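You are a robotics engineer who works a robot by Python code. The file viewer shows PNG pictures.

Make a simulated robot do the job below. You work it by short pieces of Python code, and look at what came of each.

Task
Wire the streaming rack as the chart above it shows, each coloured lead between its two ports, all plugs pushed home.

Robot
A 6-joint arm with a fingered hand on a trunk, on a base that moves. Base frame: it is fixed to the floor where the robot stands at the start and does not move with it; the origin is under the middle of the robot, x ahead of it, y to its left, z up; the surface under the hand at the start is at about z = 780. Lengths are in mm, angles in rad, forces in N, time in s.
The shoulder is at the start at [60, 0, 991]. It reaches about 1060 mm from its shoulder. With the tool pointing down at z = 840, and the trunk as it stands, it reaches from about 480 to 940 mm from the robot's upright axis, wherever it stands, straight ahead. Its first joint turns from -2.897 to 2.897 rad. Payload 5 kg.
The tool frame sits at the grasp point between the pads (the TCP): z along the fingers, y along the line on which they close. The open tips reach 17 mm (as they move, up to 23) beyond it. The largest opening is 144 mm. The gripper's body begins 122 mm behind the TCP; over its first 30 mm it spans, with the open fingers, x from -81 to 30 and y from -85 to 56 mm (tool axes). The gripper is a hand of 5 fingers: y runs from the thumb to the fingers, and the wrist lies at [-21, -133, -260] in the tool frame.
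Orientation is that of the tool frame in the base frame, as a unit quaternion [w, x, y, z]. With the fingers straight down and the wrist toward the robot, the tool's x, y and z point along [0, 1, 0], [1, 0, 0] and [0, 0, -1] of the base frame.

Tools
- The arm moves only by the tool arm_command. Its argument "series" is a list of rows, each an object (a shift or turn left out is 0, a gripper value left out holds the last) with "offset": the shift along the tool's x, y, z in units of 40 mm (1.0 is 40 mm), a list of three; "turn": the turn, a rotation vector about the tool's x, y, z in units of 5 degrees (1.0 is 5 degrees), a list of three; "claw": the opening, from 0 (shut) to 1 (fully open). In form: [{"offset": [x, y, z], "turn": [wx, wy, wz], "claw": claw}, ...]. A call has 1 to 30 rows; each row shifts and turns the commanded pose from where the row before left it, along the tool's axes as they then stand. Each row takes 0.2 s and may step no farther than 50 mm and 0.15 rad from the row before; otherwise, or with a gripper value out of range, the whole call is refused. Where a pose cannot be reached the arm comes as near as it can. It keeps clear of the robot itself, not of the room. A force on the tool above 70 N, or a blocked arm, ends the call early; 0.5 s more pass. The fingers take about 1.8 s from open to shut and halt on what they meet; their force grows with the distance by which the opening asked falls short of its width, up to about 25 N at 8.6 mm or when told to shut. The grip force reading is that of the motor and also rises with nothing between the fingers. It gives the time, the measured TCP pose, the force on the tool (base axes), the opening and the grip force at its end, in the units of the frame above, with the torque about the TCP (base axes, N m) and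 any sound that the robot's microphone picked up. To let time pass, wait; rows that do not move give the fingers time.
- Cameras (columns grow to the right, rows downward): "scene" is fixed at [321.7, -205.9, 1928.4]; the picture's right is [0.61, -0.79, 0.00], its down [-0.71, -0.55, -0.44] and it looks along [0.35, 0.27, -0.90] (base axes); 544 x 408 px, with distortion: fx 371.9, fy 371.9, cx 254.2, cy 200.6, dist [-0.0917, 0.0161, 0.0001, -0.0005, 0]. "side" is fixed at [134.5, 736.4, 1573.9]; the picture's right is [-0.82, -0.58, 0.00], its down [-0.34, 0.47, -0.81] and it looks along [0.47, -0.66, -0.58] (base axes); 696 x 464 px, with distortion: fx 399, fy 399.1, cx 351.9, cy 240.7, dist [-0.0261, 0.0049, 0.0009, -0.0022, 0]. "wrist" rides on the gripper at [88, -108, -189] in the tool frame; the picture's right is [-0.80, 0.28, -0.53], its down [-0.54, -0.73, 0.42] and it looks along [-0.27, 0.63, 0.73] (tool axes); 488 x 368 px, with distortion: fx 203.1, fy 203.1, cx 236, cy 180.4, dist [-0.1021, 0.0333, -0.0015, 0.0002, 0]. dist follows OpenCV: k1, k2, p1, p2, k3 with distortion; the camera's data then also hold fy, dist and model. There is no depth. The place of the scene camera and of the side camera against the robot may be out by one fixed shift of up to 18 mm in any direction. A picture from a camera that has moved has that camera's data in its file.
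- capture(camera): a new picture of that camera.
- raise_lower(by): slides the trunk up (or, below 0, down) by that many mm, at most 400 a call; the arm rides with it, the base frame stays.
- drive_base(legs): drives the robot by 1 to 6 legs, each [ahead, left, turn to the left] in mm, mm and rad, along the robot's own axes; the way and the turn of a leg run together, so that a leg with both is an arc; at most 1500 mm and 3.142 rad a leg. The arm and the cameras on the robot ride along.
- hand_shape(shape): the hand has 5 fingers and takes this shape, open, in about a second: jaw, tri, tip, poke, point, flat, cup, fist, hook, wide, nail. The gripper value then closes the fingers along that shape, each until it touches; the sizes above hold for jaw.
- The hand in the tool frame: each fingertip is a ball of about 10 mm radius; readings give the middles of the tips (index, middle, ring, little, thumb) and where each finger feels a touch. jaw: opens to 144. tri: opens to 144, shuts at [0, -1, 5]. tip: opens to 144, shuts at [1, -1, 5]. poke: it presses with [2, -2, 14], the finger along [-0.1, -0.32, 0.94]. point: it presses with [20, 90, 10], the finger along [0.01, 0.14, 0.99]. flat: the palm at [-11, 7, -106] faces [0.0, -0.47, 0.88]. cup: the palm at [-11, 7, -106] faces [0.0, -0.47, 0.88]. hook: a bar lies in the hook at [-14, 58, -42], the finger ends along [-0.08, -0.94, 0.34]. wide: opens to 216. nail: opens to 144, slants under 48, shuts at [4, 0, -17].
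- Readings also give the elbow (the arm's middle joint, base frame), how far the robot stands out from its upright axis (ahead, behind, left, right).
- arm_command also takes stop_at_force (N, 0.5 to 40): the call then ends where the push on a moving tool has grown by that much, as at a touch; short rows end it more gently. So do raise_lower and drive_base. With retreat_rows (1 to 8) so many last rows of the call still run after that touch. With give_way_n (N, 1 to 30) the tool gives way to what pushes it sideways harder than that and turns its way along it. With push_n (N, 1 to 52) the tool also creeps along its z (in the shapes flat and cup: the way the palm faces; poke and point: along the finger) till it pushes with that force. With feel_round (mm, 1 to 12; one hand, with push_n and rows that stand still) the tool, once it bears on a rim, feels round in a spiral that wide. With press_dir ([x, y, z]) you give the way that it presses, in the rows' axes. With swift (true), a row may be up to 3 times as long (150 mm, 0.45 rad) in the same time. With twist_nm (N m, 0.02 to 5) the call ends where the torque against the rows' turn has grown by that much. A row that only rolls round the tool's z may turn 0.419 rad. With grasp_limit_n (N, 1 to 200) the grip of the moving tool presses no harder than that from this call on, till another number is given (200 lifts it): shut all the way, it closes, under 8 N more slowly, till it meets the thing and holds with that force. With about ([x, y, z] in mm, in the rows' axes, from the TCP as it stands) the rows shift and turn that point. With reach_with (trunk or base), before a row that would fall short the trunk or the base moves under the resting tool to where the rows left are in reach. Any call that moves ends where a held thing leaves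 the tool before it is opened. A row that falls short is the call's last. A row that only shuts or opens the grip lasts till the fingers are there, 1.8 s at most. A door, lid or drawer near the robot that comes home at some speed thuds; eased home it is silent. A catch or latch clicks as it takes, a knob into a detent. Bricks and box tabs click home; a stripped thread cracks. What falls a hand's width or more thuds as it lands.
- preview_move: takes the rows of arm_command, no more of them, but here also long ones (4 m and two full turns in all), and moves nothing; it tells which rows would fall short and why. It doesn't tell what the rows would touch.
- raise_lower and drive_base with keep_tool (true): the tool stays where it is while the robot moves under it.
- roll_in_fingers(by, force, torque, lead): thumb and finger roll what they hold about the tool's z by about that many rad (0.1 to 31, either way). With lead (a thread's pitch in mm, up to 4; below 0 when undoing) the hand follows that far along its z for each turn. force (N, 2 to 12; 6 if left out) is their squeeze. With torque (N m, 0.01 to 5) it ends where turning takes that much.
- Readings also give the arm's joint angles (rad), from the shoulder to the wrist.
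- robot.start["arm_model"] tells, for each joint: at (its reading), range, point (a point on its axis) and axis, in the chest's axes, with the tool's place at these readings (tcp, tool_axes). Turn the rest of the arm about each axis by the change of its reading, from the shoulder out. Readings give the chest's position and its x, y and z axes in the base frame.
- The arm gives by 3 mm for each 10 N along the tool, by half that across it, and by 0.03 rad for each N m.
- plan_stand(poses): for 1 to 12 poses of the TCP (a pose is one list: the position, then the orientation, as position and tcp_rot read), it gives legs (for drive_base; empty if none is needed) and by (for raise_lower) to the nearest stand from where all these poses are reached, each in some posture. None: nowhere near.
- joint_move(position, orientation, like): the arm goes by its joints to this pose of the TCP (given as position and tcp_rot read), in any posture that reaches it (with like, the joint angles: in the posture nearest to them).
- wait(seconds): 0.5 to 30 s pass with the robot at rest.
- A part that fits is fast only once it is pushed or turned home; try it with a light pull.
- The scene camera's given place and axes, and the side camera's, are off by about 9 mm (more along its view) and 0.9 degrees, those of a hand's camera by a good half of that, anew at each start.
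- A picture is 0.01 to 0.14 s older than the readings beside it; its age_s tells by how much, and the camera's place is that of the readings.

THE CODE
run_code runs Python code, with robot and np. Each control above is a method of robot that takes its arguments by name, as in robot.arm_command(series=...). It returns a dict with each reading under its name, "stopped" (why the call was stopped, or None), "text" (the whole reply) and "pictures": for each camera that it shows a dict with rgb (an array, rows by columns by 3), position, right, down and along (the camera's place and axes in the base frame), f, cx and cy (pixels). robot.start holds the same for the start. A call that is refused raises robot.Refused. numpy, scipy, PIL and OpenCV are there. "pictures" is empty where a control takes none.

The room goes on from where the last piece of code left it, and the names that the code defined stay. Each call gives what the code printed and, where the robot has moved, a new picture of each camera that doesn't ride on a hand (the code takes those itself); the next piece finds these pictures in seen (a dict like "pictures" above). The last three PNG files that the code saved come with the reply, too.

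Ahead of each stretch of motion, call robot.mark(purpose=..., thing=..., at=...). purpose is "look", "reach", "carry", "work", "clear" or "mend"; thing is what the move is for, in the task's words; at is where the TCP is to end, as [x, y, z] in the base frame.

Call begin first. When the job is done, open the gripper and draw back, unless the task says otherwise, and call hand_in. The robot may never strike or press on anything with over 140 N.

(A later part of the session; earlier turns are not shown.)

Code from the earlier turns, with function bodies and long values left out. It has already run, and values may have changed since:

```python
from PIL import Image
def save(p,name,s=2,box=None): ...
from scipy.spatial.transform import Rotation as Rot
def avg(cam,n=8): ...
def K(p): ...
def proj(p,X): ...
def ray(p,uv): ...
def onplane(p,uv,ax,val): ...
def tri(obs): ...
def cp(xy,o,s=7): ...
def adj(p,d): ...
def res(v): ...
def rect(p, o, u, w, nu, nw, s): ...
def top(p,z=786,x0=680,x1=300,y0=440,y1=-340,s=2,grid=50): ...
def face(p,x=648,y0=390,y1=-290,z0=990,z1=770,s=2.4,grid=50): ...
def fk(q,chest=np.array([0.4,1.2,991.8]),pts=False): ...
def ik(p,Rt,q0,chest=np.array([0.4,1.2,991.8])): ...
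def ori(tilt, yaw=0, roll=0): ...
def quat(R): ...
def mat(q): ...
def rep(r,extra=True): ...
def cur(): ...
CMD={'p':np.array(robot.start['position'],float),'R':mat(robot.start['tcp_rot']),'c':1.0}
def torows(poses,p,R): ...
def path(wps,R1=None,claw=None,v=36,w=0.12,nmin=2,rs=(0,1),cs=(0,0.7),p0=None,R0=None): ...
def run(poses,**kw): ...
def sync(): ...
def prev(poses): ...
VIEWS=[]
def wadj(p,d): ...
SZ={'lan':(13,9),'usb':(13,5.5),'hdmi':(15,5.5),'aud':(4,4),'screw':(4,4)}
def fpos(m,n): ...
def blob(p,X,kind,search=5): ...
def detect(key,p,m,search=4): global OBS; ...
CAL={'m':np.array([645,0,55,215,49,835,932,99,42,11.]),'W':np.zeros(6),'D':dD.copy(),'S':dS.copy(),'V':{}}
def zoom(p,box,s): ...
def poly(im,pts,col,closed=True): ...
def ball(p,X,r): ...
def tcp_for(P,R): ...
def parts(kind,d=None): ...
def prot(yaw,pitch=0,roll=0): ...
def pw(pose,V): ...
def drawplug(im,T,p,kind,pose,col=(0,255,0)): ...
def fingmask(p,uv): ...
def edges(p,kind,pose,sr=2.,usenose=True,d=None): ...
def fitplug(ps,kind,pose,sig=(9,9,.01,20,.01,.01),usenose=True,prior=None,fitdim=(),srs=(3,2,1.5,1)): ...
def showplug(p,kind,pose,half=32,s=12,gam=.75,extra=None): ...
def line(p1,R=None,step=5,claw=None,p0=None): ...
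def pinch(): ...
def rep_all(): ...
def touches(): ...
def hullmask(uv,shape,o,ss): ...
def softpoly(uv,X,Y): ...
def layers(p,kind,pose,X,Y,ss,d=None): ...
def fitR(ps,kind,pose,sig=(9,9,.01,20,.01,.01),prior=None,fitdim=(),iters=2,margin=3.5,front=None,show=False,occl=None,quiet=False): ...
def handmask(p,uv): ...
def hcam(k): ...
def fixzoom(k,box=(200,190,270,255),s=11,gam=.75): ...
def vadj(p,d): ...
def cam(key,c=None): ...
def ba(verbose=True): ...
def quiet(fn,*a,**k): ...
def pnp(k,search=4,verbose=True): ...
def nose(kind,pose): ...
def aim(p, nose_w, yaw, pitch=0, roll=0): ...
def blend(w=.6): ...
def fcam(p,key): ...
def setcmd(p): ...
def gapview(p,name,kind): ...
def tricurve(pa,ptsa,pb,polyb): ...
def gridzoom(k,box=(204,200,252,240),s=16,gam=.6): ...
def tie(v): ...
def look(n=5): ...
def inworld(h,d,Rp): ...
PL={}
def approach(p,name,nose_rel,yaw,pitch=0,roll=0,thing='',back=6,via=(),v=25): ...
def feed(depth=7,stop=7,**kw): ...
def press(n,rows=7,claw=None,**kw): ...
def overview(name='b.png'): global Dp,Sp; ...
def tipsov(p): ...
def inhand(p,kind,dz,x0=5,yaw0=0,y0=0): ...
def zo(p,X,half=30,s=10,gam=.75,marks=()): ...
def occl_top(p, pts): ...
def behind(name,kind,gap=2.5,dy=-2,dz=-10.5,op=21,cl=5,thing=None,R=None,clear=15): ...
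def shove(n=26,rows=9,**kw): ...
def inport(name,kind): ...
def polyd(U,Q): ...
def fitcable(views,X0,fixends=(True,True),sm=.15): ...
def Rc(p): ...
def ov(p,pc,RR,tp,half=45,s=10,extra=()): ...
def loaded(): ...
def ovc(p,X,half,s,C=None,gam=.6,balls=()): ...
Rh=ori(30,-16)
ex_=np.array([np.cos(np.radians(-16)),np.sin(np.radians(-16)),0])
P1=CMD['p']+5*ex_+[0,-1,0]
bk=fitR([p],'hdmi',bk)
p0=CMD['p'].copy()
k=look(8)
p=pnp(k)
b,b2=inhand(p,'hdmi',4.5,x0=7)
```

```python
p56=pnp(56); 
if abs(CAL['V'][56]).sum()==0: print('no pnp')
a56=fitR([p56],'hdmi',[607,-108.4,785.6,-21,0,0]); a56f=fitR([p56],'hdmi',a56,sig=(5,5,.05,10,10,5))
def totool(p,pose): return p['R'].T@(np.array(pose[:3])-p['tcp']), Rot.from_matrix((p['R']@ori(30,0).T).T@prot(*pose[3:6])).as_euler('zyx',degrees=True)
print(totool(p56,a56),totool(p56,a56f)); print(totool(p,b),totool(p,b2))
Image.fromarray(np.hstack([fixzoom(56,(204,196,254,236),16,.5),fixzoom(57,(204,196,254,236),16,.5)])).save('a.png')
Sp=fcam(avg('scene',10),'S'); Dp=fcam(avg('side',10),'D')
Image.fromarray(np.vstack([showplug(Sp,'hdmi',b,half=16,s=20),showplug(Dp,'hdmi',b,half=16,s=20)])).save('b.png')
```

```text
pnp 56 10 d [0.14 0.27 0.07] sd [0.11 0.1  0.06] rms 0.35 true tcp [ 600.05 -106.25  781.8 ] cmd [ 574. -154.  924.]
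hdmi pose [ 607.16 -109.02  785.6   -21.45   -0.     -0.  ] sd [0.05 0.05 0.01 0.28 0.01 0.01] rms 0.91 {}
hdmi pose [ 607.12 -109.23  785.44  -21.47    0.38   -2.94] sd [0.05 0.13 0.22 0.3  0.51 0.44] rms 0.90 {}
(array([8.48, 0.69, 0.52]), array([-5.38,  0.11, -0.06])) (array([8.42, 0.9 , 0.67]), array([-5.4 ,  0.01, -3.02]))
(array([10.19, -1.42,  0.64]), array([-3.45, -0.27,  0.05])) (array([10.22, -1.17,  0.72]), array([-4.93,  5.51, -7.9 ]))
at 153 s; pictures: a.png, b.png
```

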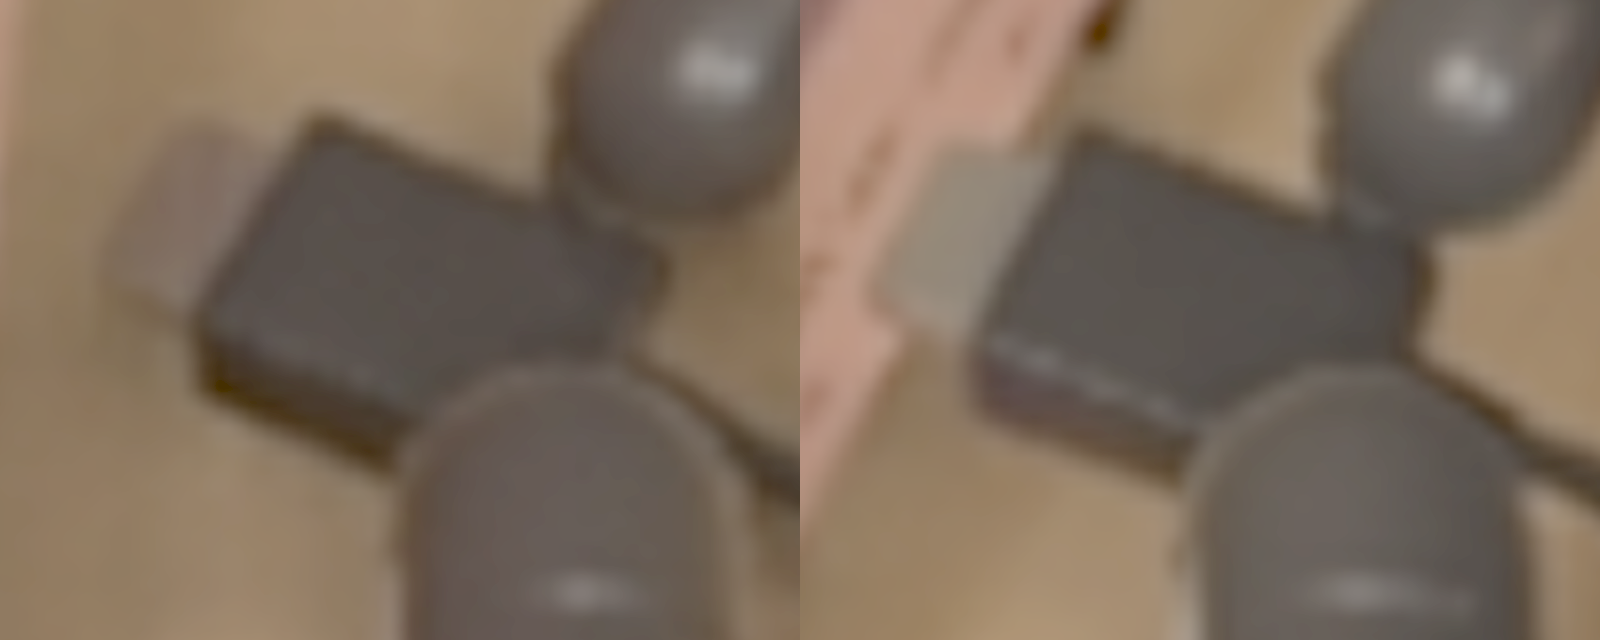

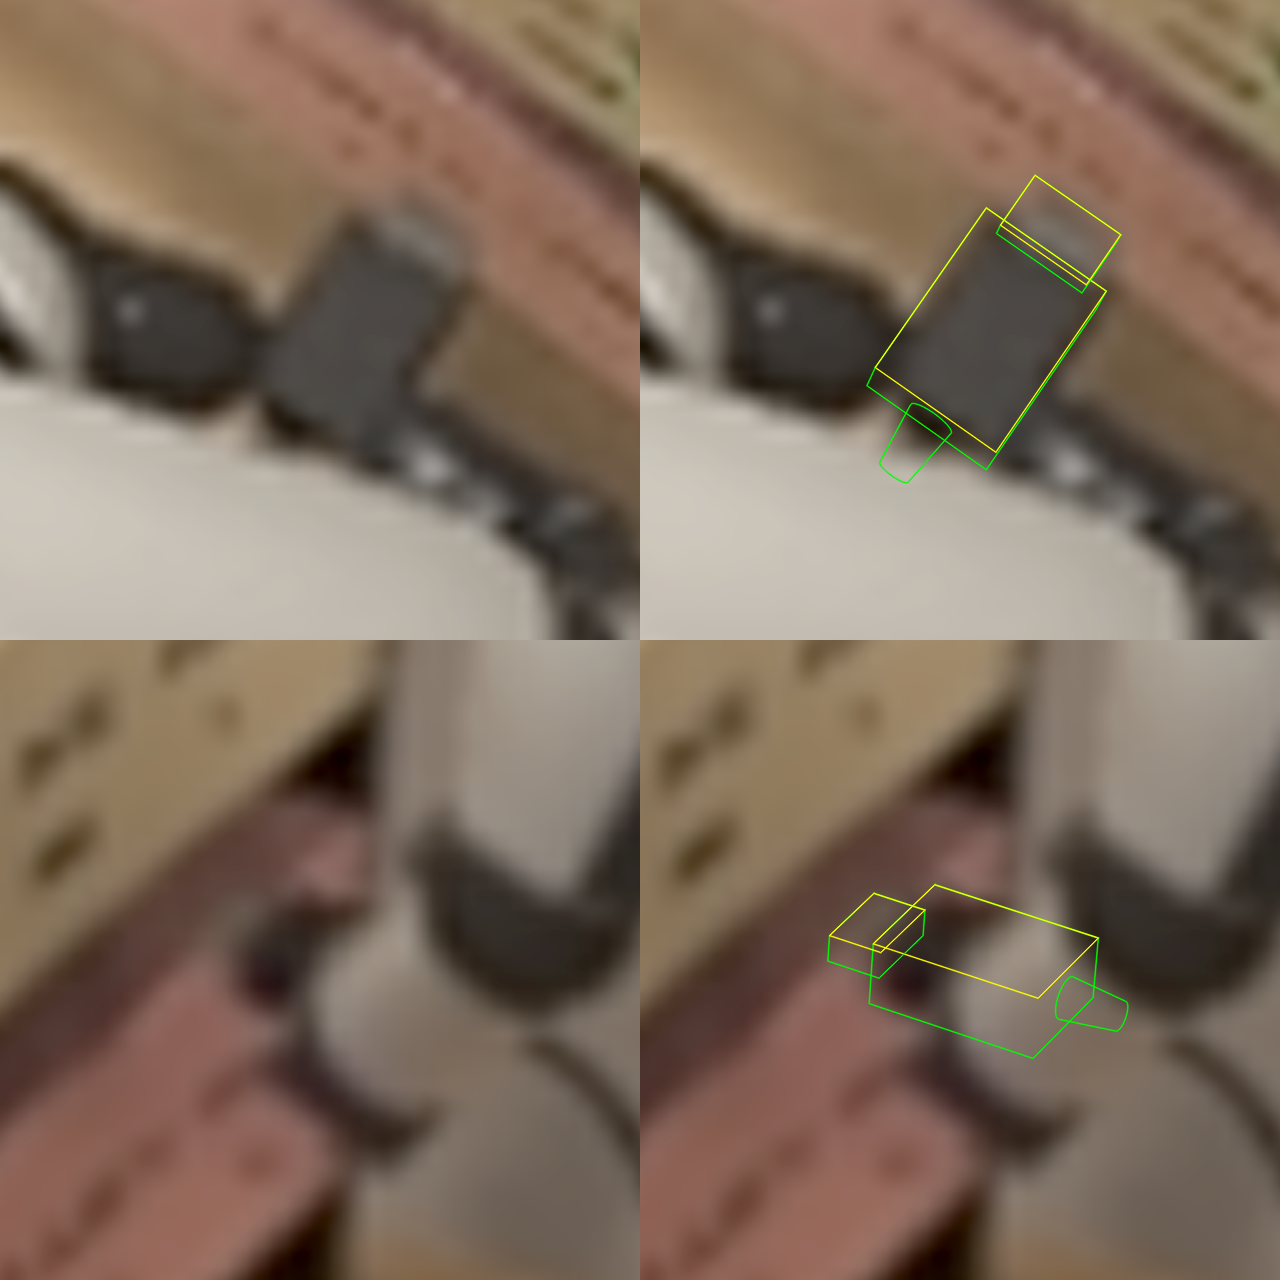

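```python
def withhand(F,p):
    F=dict(F); F['tcp'],F['R'],F['tips']=p['tcp'],p['R'],p['tips']; return F
Sh=withhand(Sp,p); Dh=withhand(Dp,p)
for vs,nm in (([p,Sh],'W+S'),([p,Dh],'W+D'),([p,Sh,Dh],'all')):
    for sig in ((5,5,5,10,.01,.01),(5,5,5,10,10,4)):
        v=fitR(vs,'hdmi',b,sig=sig,quiet=True); print(nm,v[:3]-p['tcp'],v[3:],'nose',nose('hdmi',v)-p['tcp'])
v=fitR([Sh],'hdmi',b,sig=(5,5,.01,10,.01,.01)); print('S only',v[:3]-p['tcp'])
```

```text
W+S [9.35 1.28 2.63] [ 1.44 -0.   -0.  ] nose [31.55  1.84  2.63]
W+S [9.31 1.3  3.03] [ 0.44 -3.04 -8.37] nose [31.48  1.46  1.86]
W+D [9.84 0.24 0.7 ] [ 1.28 -0.   -0.  ] nose [32.03  0.73  0.7 ]
W+D [10.07 -0.53 -0.28] [-0.01 -3.82 -8.9 ] nose [32.22 -0.54 -1.75]
all [9.34 1.27 2.61] [ 1.5 -0.  -0. ] nose [31.54  1.85  2.61]
all [9.33 1.22 2.91] [ 0.59 -2.62 -8.68] nose [31.51  1.45  1.89]
hdmi pose [ 583.42 -150.8   928.29   -2.43   -0.     -0.  ] sd [0.16 0.3  0.01 1.22 0.01 0.01] rms 1.02 {}
S only [8.34 2.91 4.5 ]
at 153 s; pictures: none, as the robot has not moved
```

```python
approach(p,'sB',[31.5,1.5,2.0],1.,-2.5,-4,thing='black lead, second plug into selector IN B',back=3.5,v=14)
k=look(8); p=pnp(k); port=fpos(CAL['m'],'sB')
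Sp=fcam(avg('scene',10),'S'); Dp=fcam(avg('side',10),'D')
g=[*(port-[25.7,0,0]),0,0,0]
v=fitR([p],'hdmi',g,sig=(5,5,.01,10,.01,.01)); print('nose-port',nose('hdmi',v)-port)
def portov(p,name,kind):
    w_,h_=SZ[kind]; X=fpos(CAL['m'],name)
    def ex(im,T): poly(im,T(proj(p,[X+[0,a*w_/2,b_*h_/2] for a,b_ in((1,1),(1,-1),(-1,-1),(-1,1))])),(255,0,255))
    return ex
Image.fromarray(showplug(p,'hdmi',v,half=28,s=14,extra=portov(p,'sB','hdmi'))).save('a.png')
Image.fromarray(np.vstack([showplug(Sp,'hdmi',v,half=16,s=20,extra=portov(Sp,'sB','hdmi')),showplug(Dp,'hdmi',v,half=16,s=20,extra=portov(Dp,'sB','hdmi'))])).save('b.png')
```

```text
t 154.2 p [597.9, -153.8, 927.5] F [-0.7, 0.6, -0.5] T [0.02, 0.01, 0.03] open 11.3 grip 17.8 stop None
  > touch: [[3.2, 8.9, -6.6], -, -, -, [-0.3, -12.4, -7.1]]
  > joints allow a turn about the tool's z of: [3.142, -0.349]
   meas-cmd [-1.04  0.76  0.96] deg [-0.04 -0.06  0.1 ] tips [4.2, 14.7, -16.3] [3.3, -20.2, -16.5]
off [-4.54  0.76  0.96]
pnp 58 11 d [-1.02 -0.38 -2.1 ] sd [0.17 0.07 0.36] rms 0.24 true tcp [ 598.22 -155.08  925.38] cmd [ 598.94 -154.56  926.54]
hdmi pose [ 606.19 -153.76  929.97   -0.14   -0.     -0.  ] sd [0.06 0.05 0.01 0.27 0.01 0.01] rms 1.33 {}
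nose-port [-5.45  0.17 -0.  ]
at 154 s; pictures: scene, side, a.png, b.png
```

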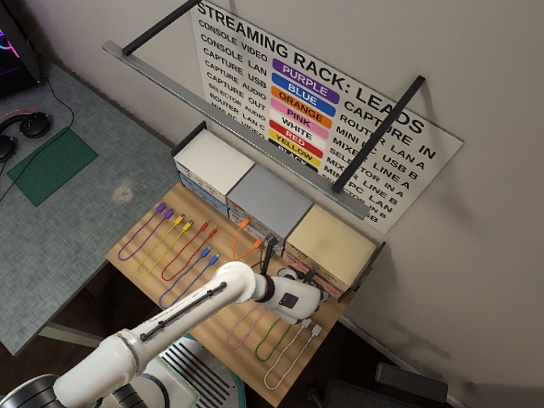

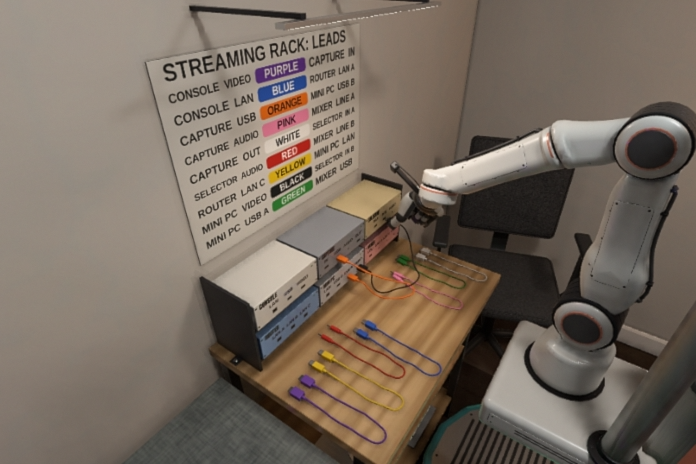

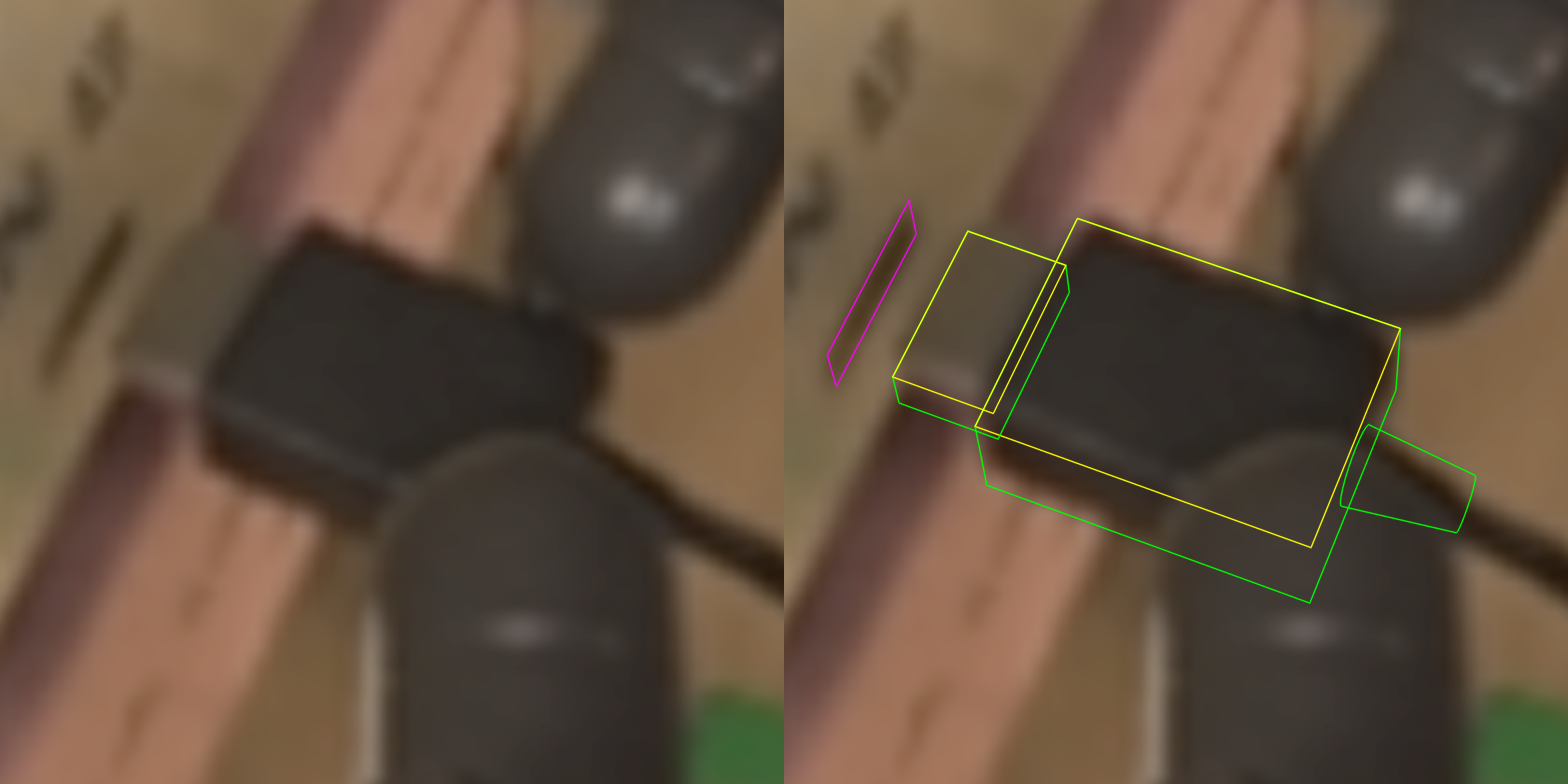

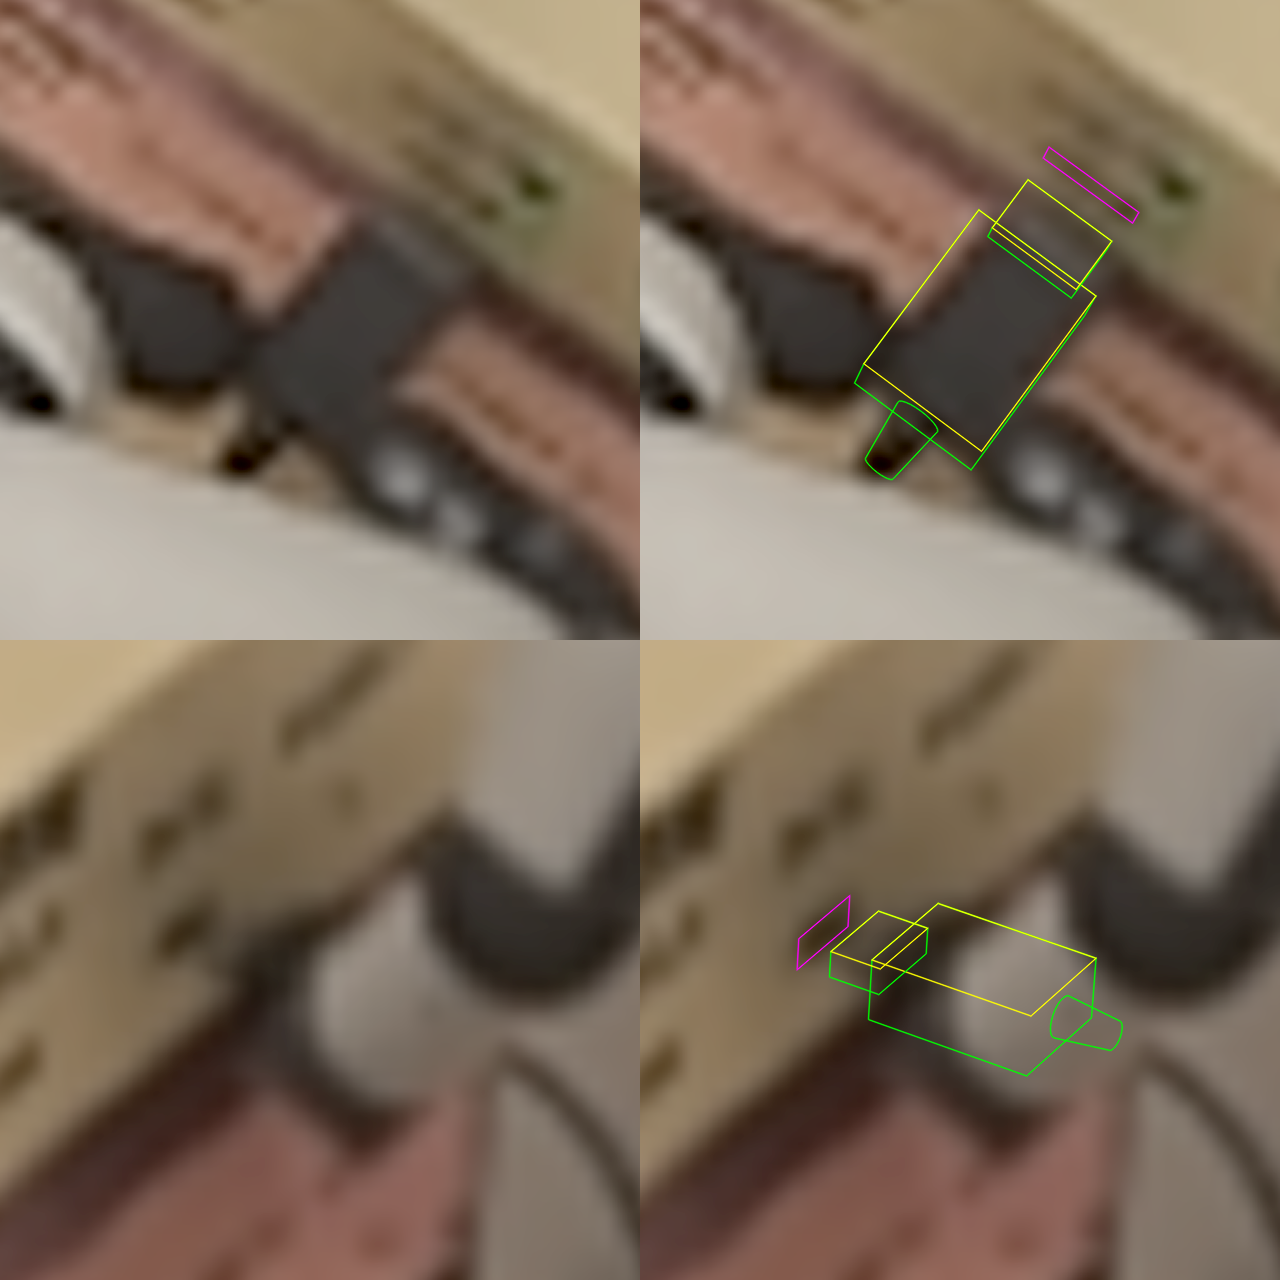

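```python
def feed2(depth=7,stop=7,start=-1,**kw):
    T0,Rw=PL['T0'],PL['Rw']; robot.mark(purpose='work',thing=PL['thing'],at=[float(x) for x in T0+[depth,0,0]])
    r=run([(T0+[d,0,0],Rw,None) for d in np.arange(start,depth+.1,2)],stop_at_force=stop,**kw); touches(); print('depth',cur()[0]-T0); return r
CMD['p']=CMD['p']+[-.7,-.3,-.6]
r=feed2(7,6)
k=look(6); p=pnp(k)
v=fitR([p],'hdmi',[*(port-[18,0,0]),0,0,0],sig=(5,5,.01,10,.01,.01)); print('nose-port',nose('hdmi',v)-port)
Image.fromarray(showplug(p,'hdmi',v,half=28,s=14,extra=portov(p,'sB','hdmi'))).save('a.png')
```

```text
t 155.7 p [605.0, -153.8, 926.5] F [-1.3, -0.2, -0.6] T [0.0, -0.03, -0.04] open 11.2 grip 18.1 stop stopped in row 5: the force on the tool changed by as much as was asked; the commanded pose now lies on the row's line, as far along as the tool got
  > touch: [[1.9, 8.2, -7.1], -, -, -, [-0.7, -11.9, -6.1]]
  > joints allow a turn about the tool's z of: [3.142, -0.349]
  > stopped in row 5: the force on the tool changed by as much as was asked; the commanded pose now lies on the row's line, as far along as the tool got
   meas-cmd [-4.44  0.76 -0.04] deg [-0.07 -0.06  0.21] tips [4.2, 14.7, -16.3] [4.6, -19.6, -16.9]
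touch world [[603.4, -162.6, 933.0], None, None, None, [600.3, -142.5, 932.0]]
depth [ 2.56  0.76 -0.04]
pnp 59 9 d [-1.23  0.39 -0.02] sd [0.14 0.07 0.32] rms 0.25 true tcp [ 604.34 -154.49  925.45] cmd [ 609.44 -154.56  926.54]
hdmi pose [ 613.08 -152.62  929.97   -2.01   -0.     -0.  ] sd [0.06 0.06 0.01 0.32 0.01 0.01] rms 1.26 {}
nose-port [ 1.42  0.59 -0.  ]
at 156 s; pictures: scene, side, a.png
```

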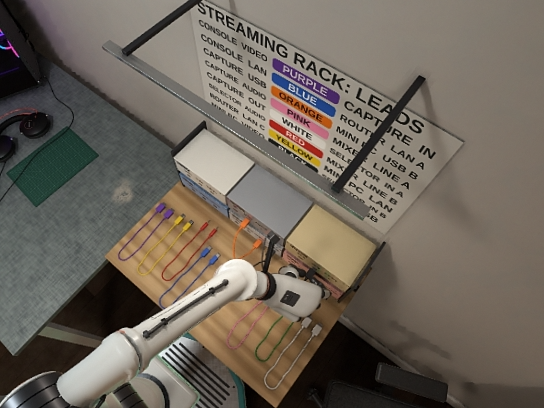

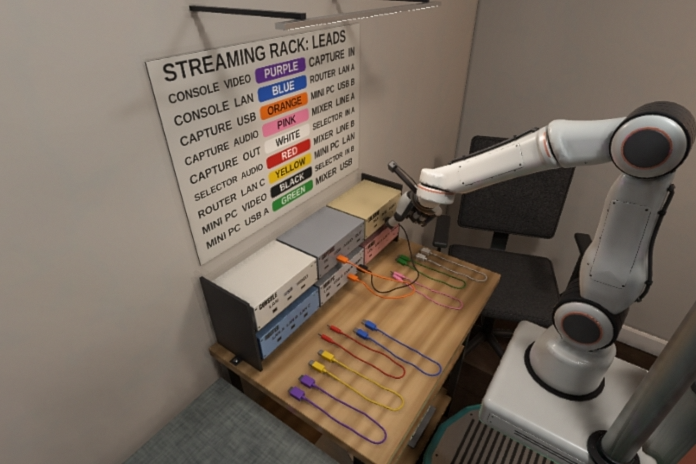

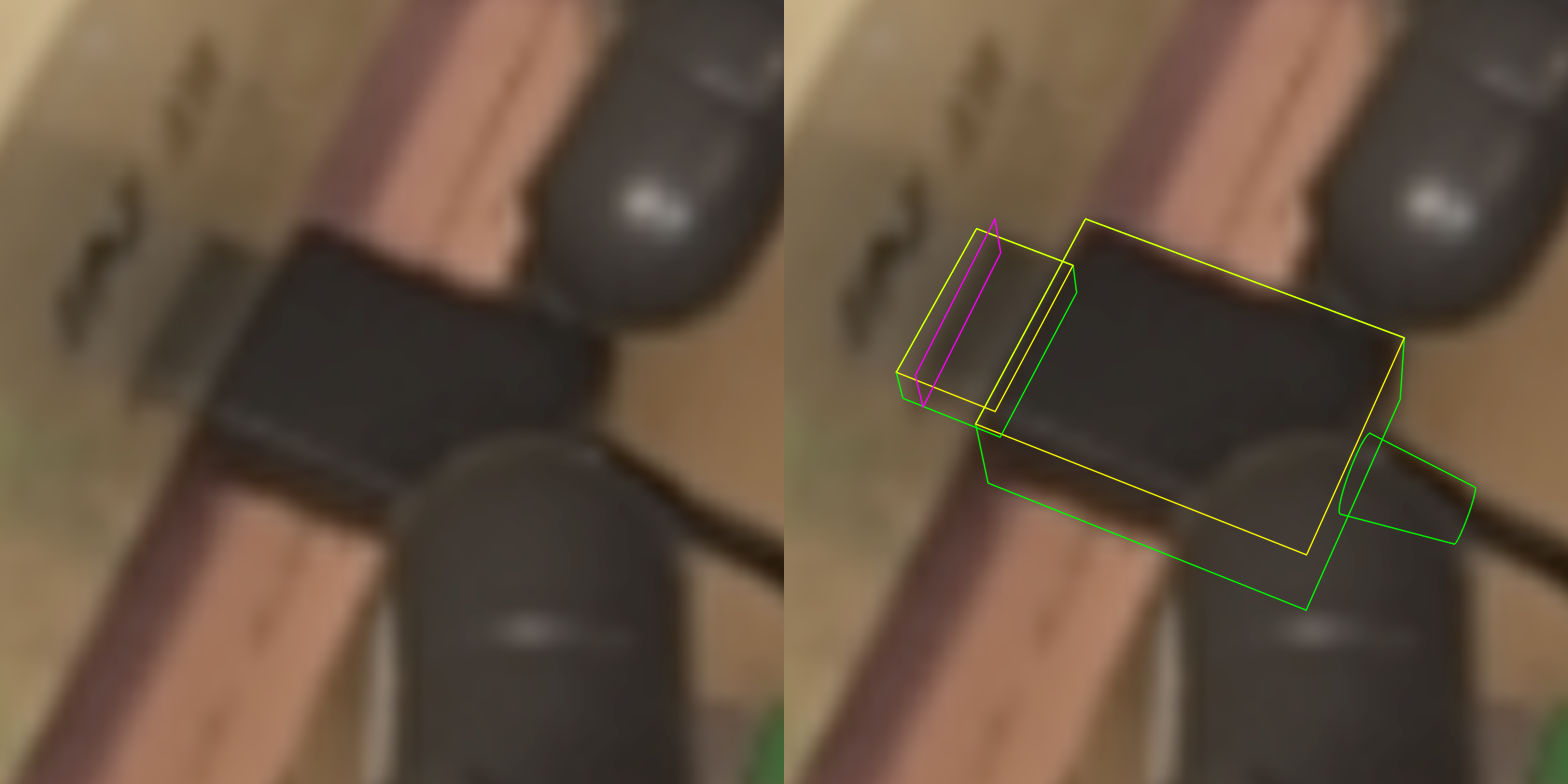

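```python
r=press(10,8,0.,grasp_limit_n=20)
k=look(6); p=pnp(k)
v=fitR([p],'hdmi',[*(port-[17,0,0]),0,0,0],sig=(5,5,.01,10,.01,.01)); print('nose-port',nose('hdmi',v)-port)
Image.fromarray(showplug(p,'hdmi',v,half=28,s=14,extra=portov(p,'sB','hdmi'))).save('a.png')
```

```text
t 157.5 p [605.9, -153.9, 926.8] F [-8.4, 1.6, 0.7] T [-0.02, -0.08, 0.04] open 11.2 grip 20.0 stop None
  > mean force: [-6.58, 1.08, 0.19]
  > touch: [[-0.4, 7.7, -7.9], -, -, -, [-1.4, -11.8, -5.9]]
  > joints allow a turn about the tool's z of: [3.142, -0.349]
   meas-cmd [ 0.9 -0.1  0.3] deg [ 0.03  0.   -0.11] tips [3.9, 14.0, -16.5] [3.8, -19.7, -17.0]
touch world [[601.9, -162.3, 932.7], None, None, None, [600.7, -142.7, 931.8]]
depth [3.46 0.66 0.26]
pnp 60 8 d [-0.92 -0.14 -1.63] sd [0.19 0.07 0.39] rms 0.21 true tcp [ 606.84 -154.68  925.56] cmd [ 605.  -153.8  926.5]
hdmi pose [ 615.13 -152.49  929.97   -3.     -0.     -0.  ] sd [0.05 0.05 0.01 0.27 0.01 0.01] rms 1.33 {}
nose-port [ 3.45  0.34 -0.  ]
at 158 s; pictures: scene, side, a.png
```

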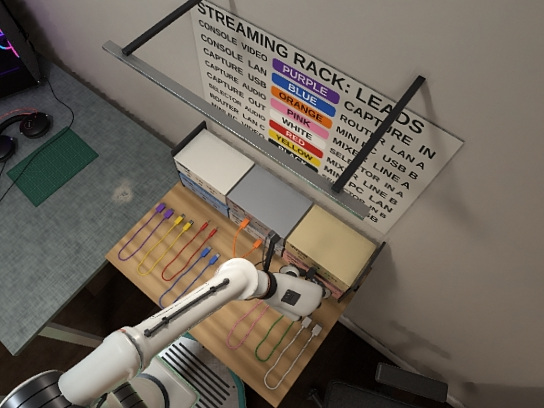

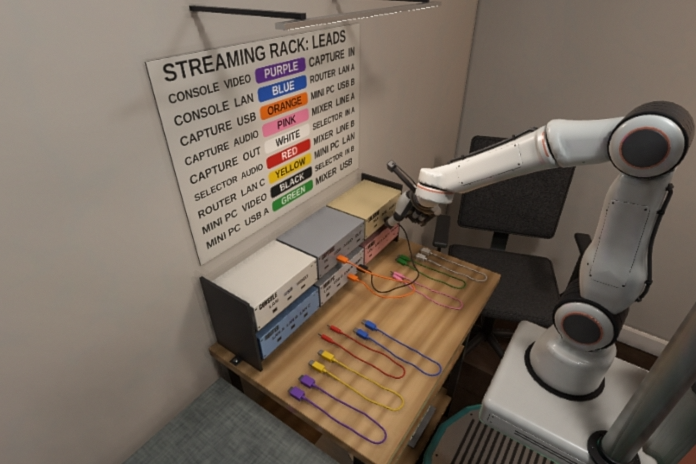

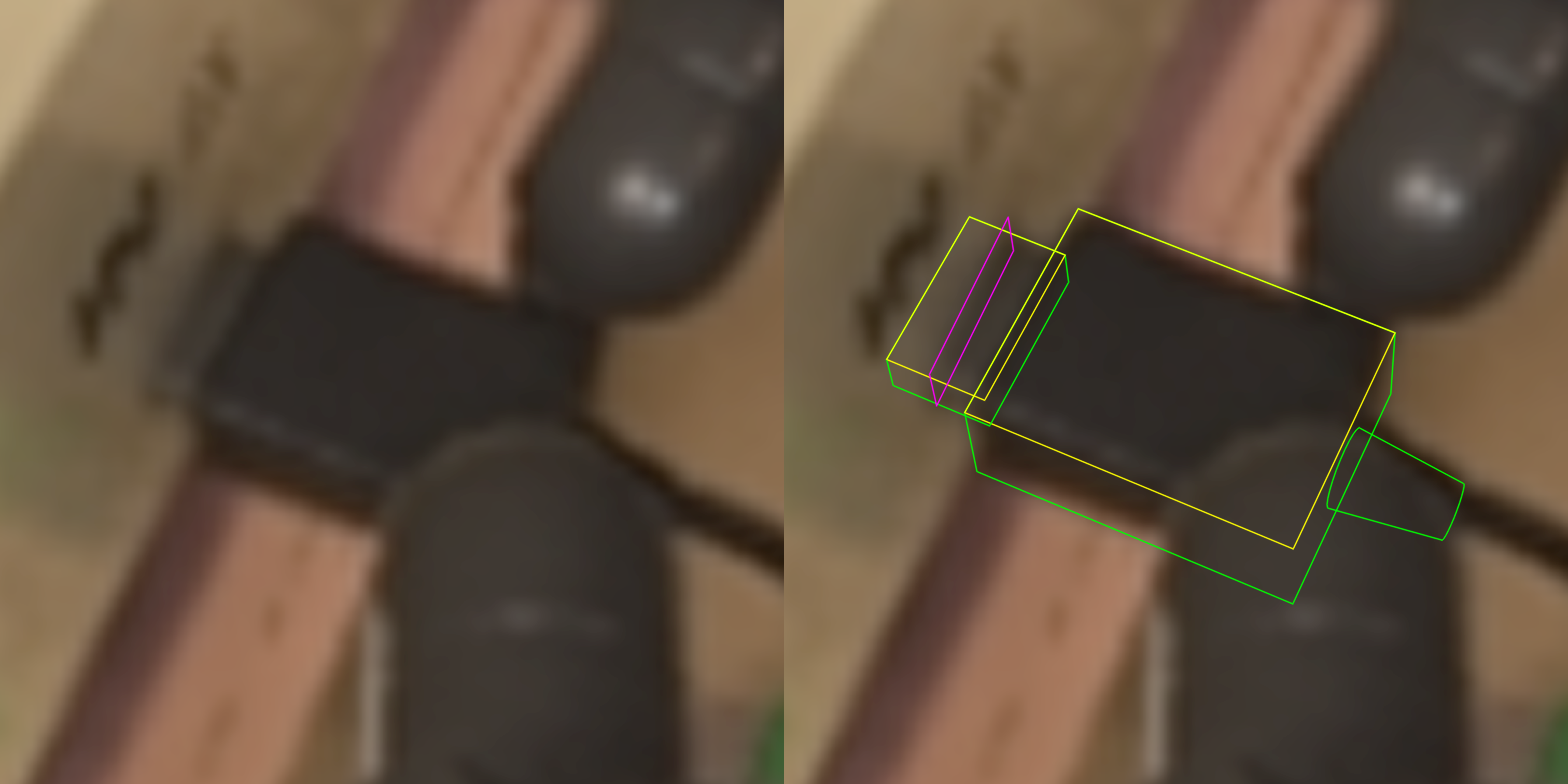

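```python
r=press(17,6,0.)
k=look(6); p=pnp(k)
v=fitR([p],'hdmi',[*(port-[16,0,0]),0,0,0],sig=(5,5,.01,10,.01,.01)); print('nose-port',nose('hdmi',v)-port)
Image.fromarray(showplug(p,'hdmi',v,half=28,s=14,extra=portov(p,'sB','hdmi'))).save('a.png')
```

```text
t 158.9 p [612.8, -154.6, 927.5] F [-13.2, 0.4, 1.3] T [-0.01, -0.06, 0.05] open 11.4 grip 20.1 stop None
  > mean force: [-9.98, 0.98, 0.63]
  > touch: [[-2.4, 7.1, -7.9], -, -, -, [-0.7, -11.5, -6.7]]
  > joints allow a turn about the tool's z of: [2.967, -0.349]
  > heard: snap
   meas-cmd [ 6.9 -0.7  0.7] deg [ 0.03  0.   -0.11] tips [4.4, 14.3, -15.8] [2.1, -20.5, -17.8]
touch world [[607.1, -162.5, 932.4], None, None, None, [607.8, -143.8, 933.5]]
depth [10.36 -0.04  0.96]
pnp 61 8 d [-0.92  0.26  0.12] sd [0.23 0.11 0.56] rms 0.38 true tcp [ 612.22 -155.43  925.96] cmd [ 605.9 -153.9  926.8]
hdmi pose [ 619.93 -153.18  929.96    0.47    0.     -0.  ] sd [0.05 0.05 0.01 0.28 0.01 0.01] rms 1.28 {}
nose-port [ 8.28  0.99 -0.  ]
at 159 s; pictures: scene, side, a.png
```

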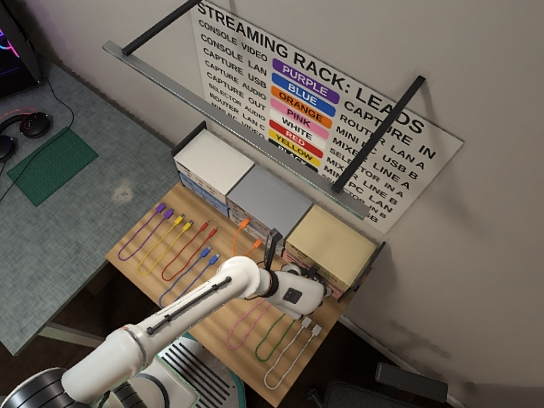

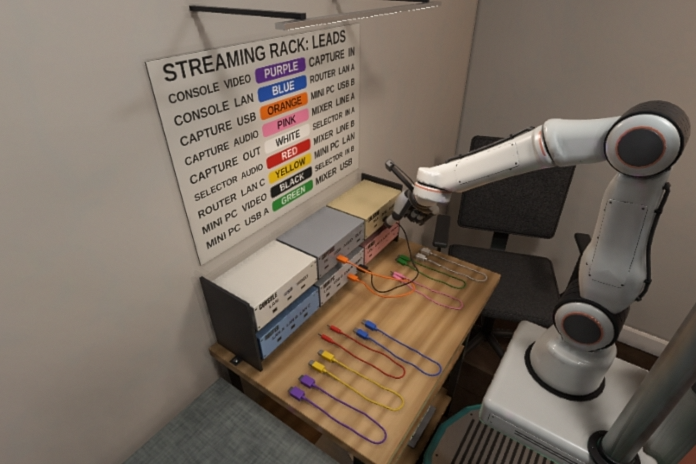

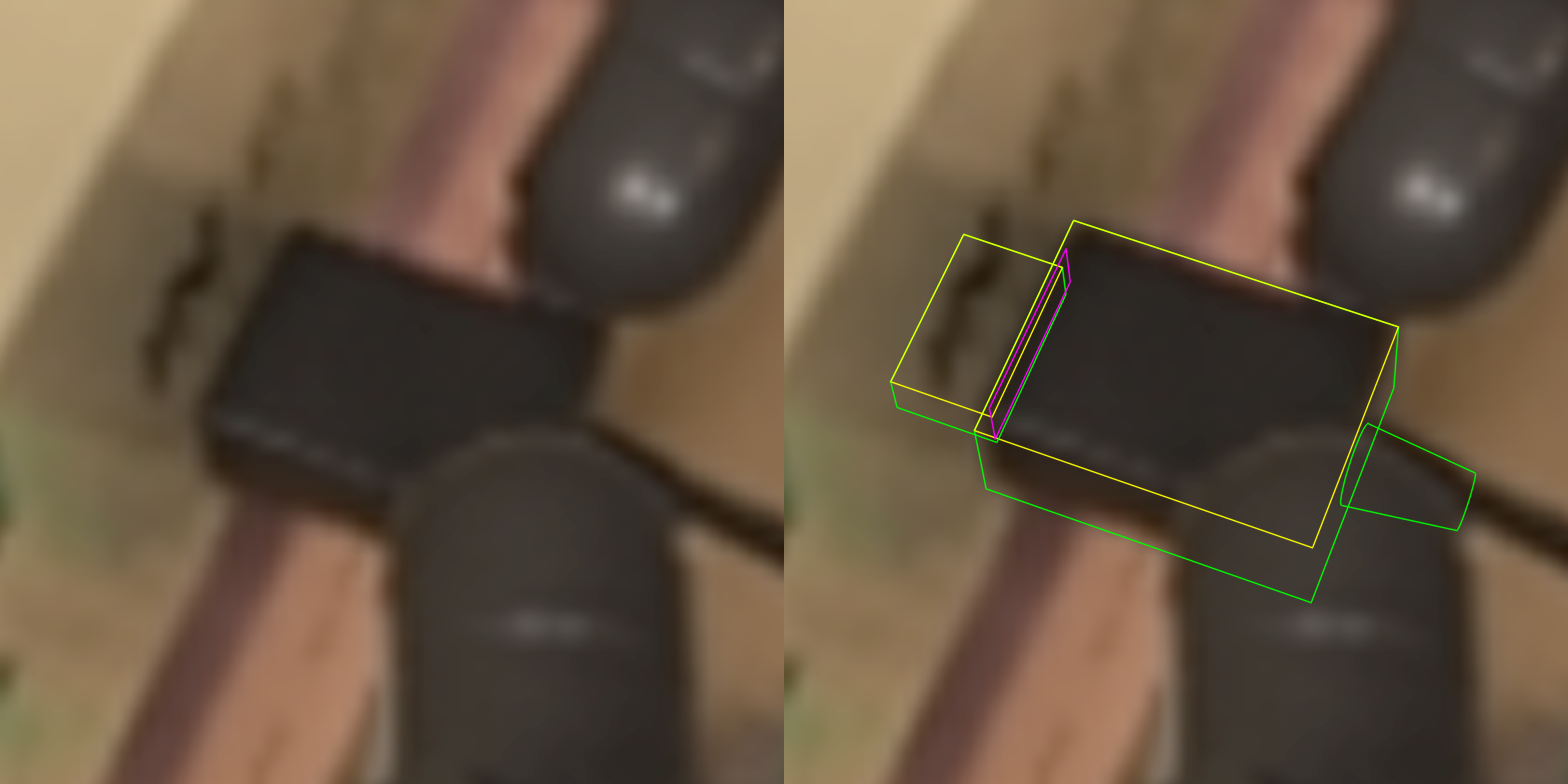

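```python
overview('b.png')
w=cam(61); im=top(w,z=786,x0=660,x1=330,y0=100,y1=-290,s=3.5,grid=20); Image.fromarray(im).save('a.png'); save(Dp,'c.png',7,(320,195,500,335))
```

```text
at 159 s; pictures: b.png, a.png, c.png
```

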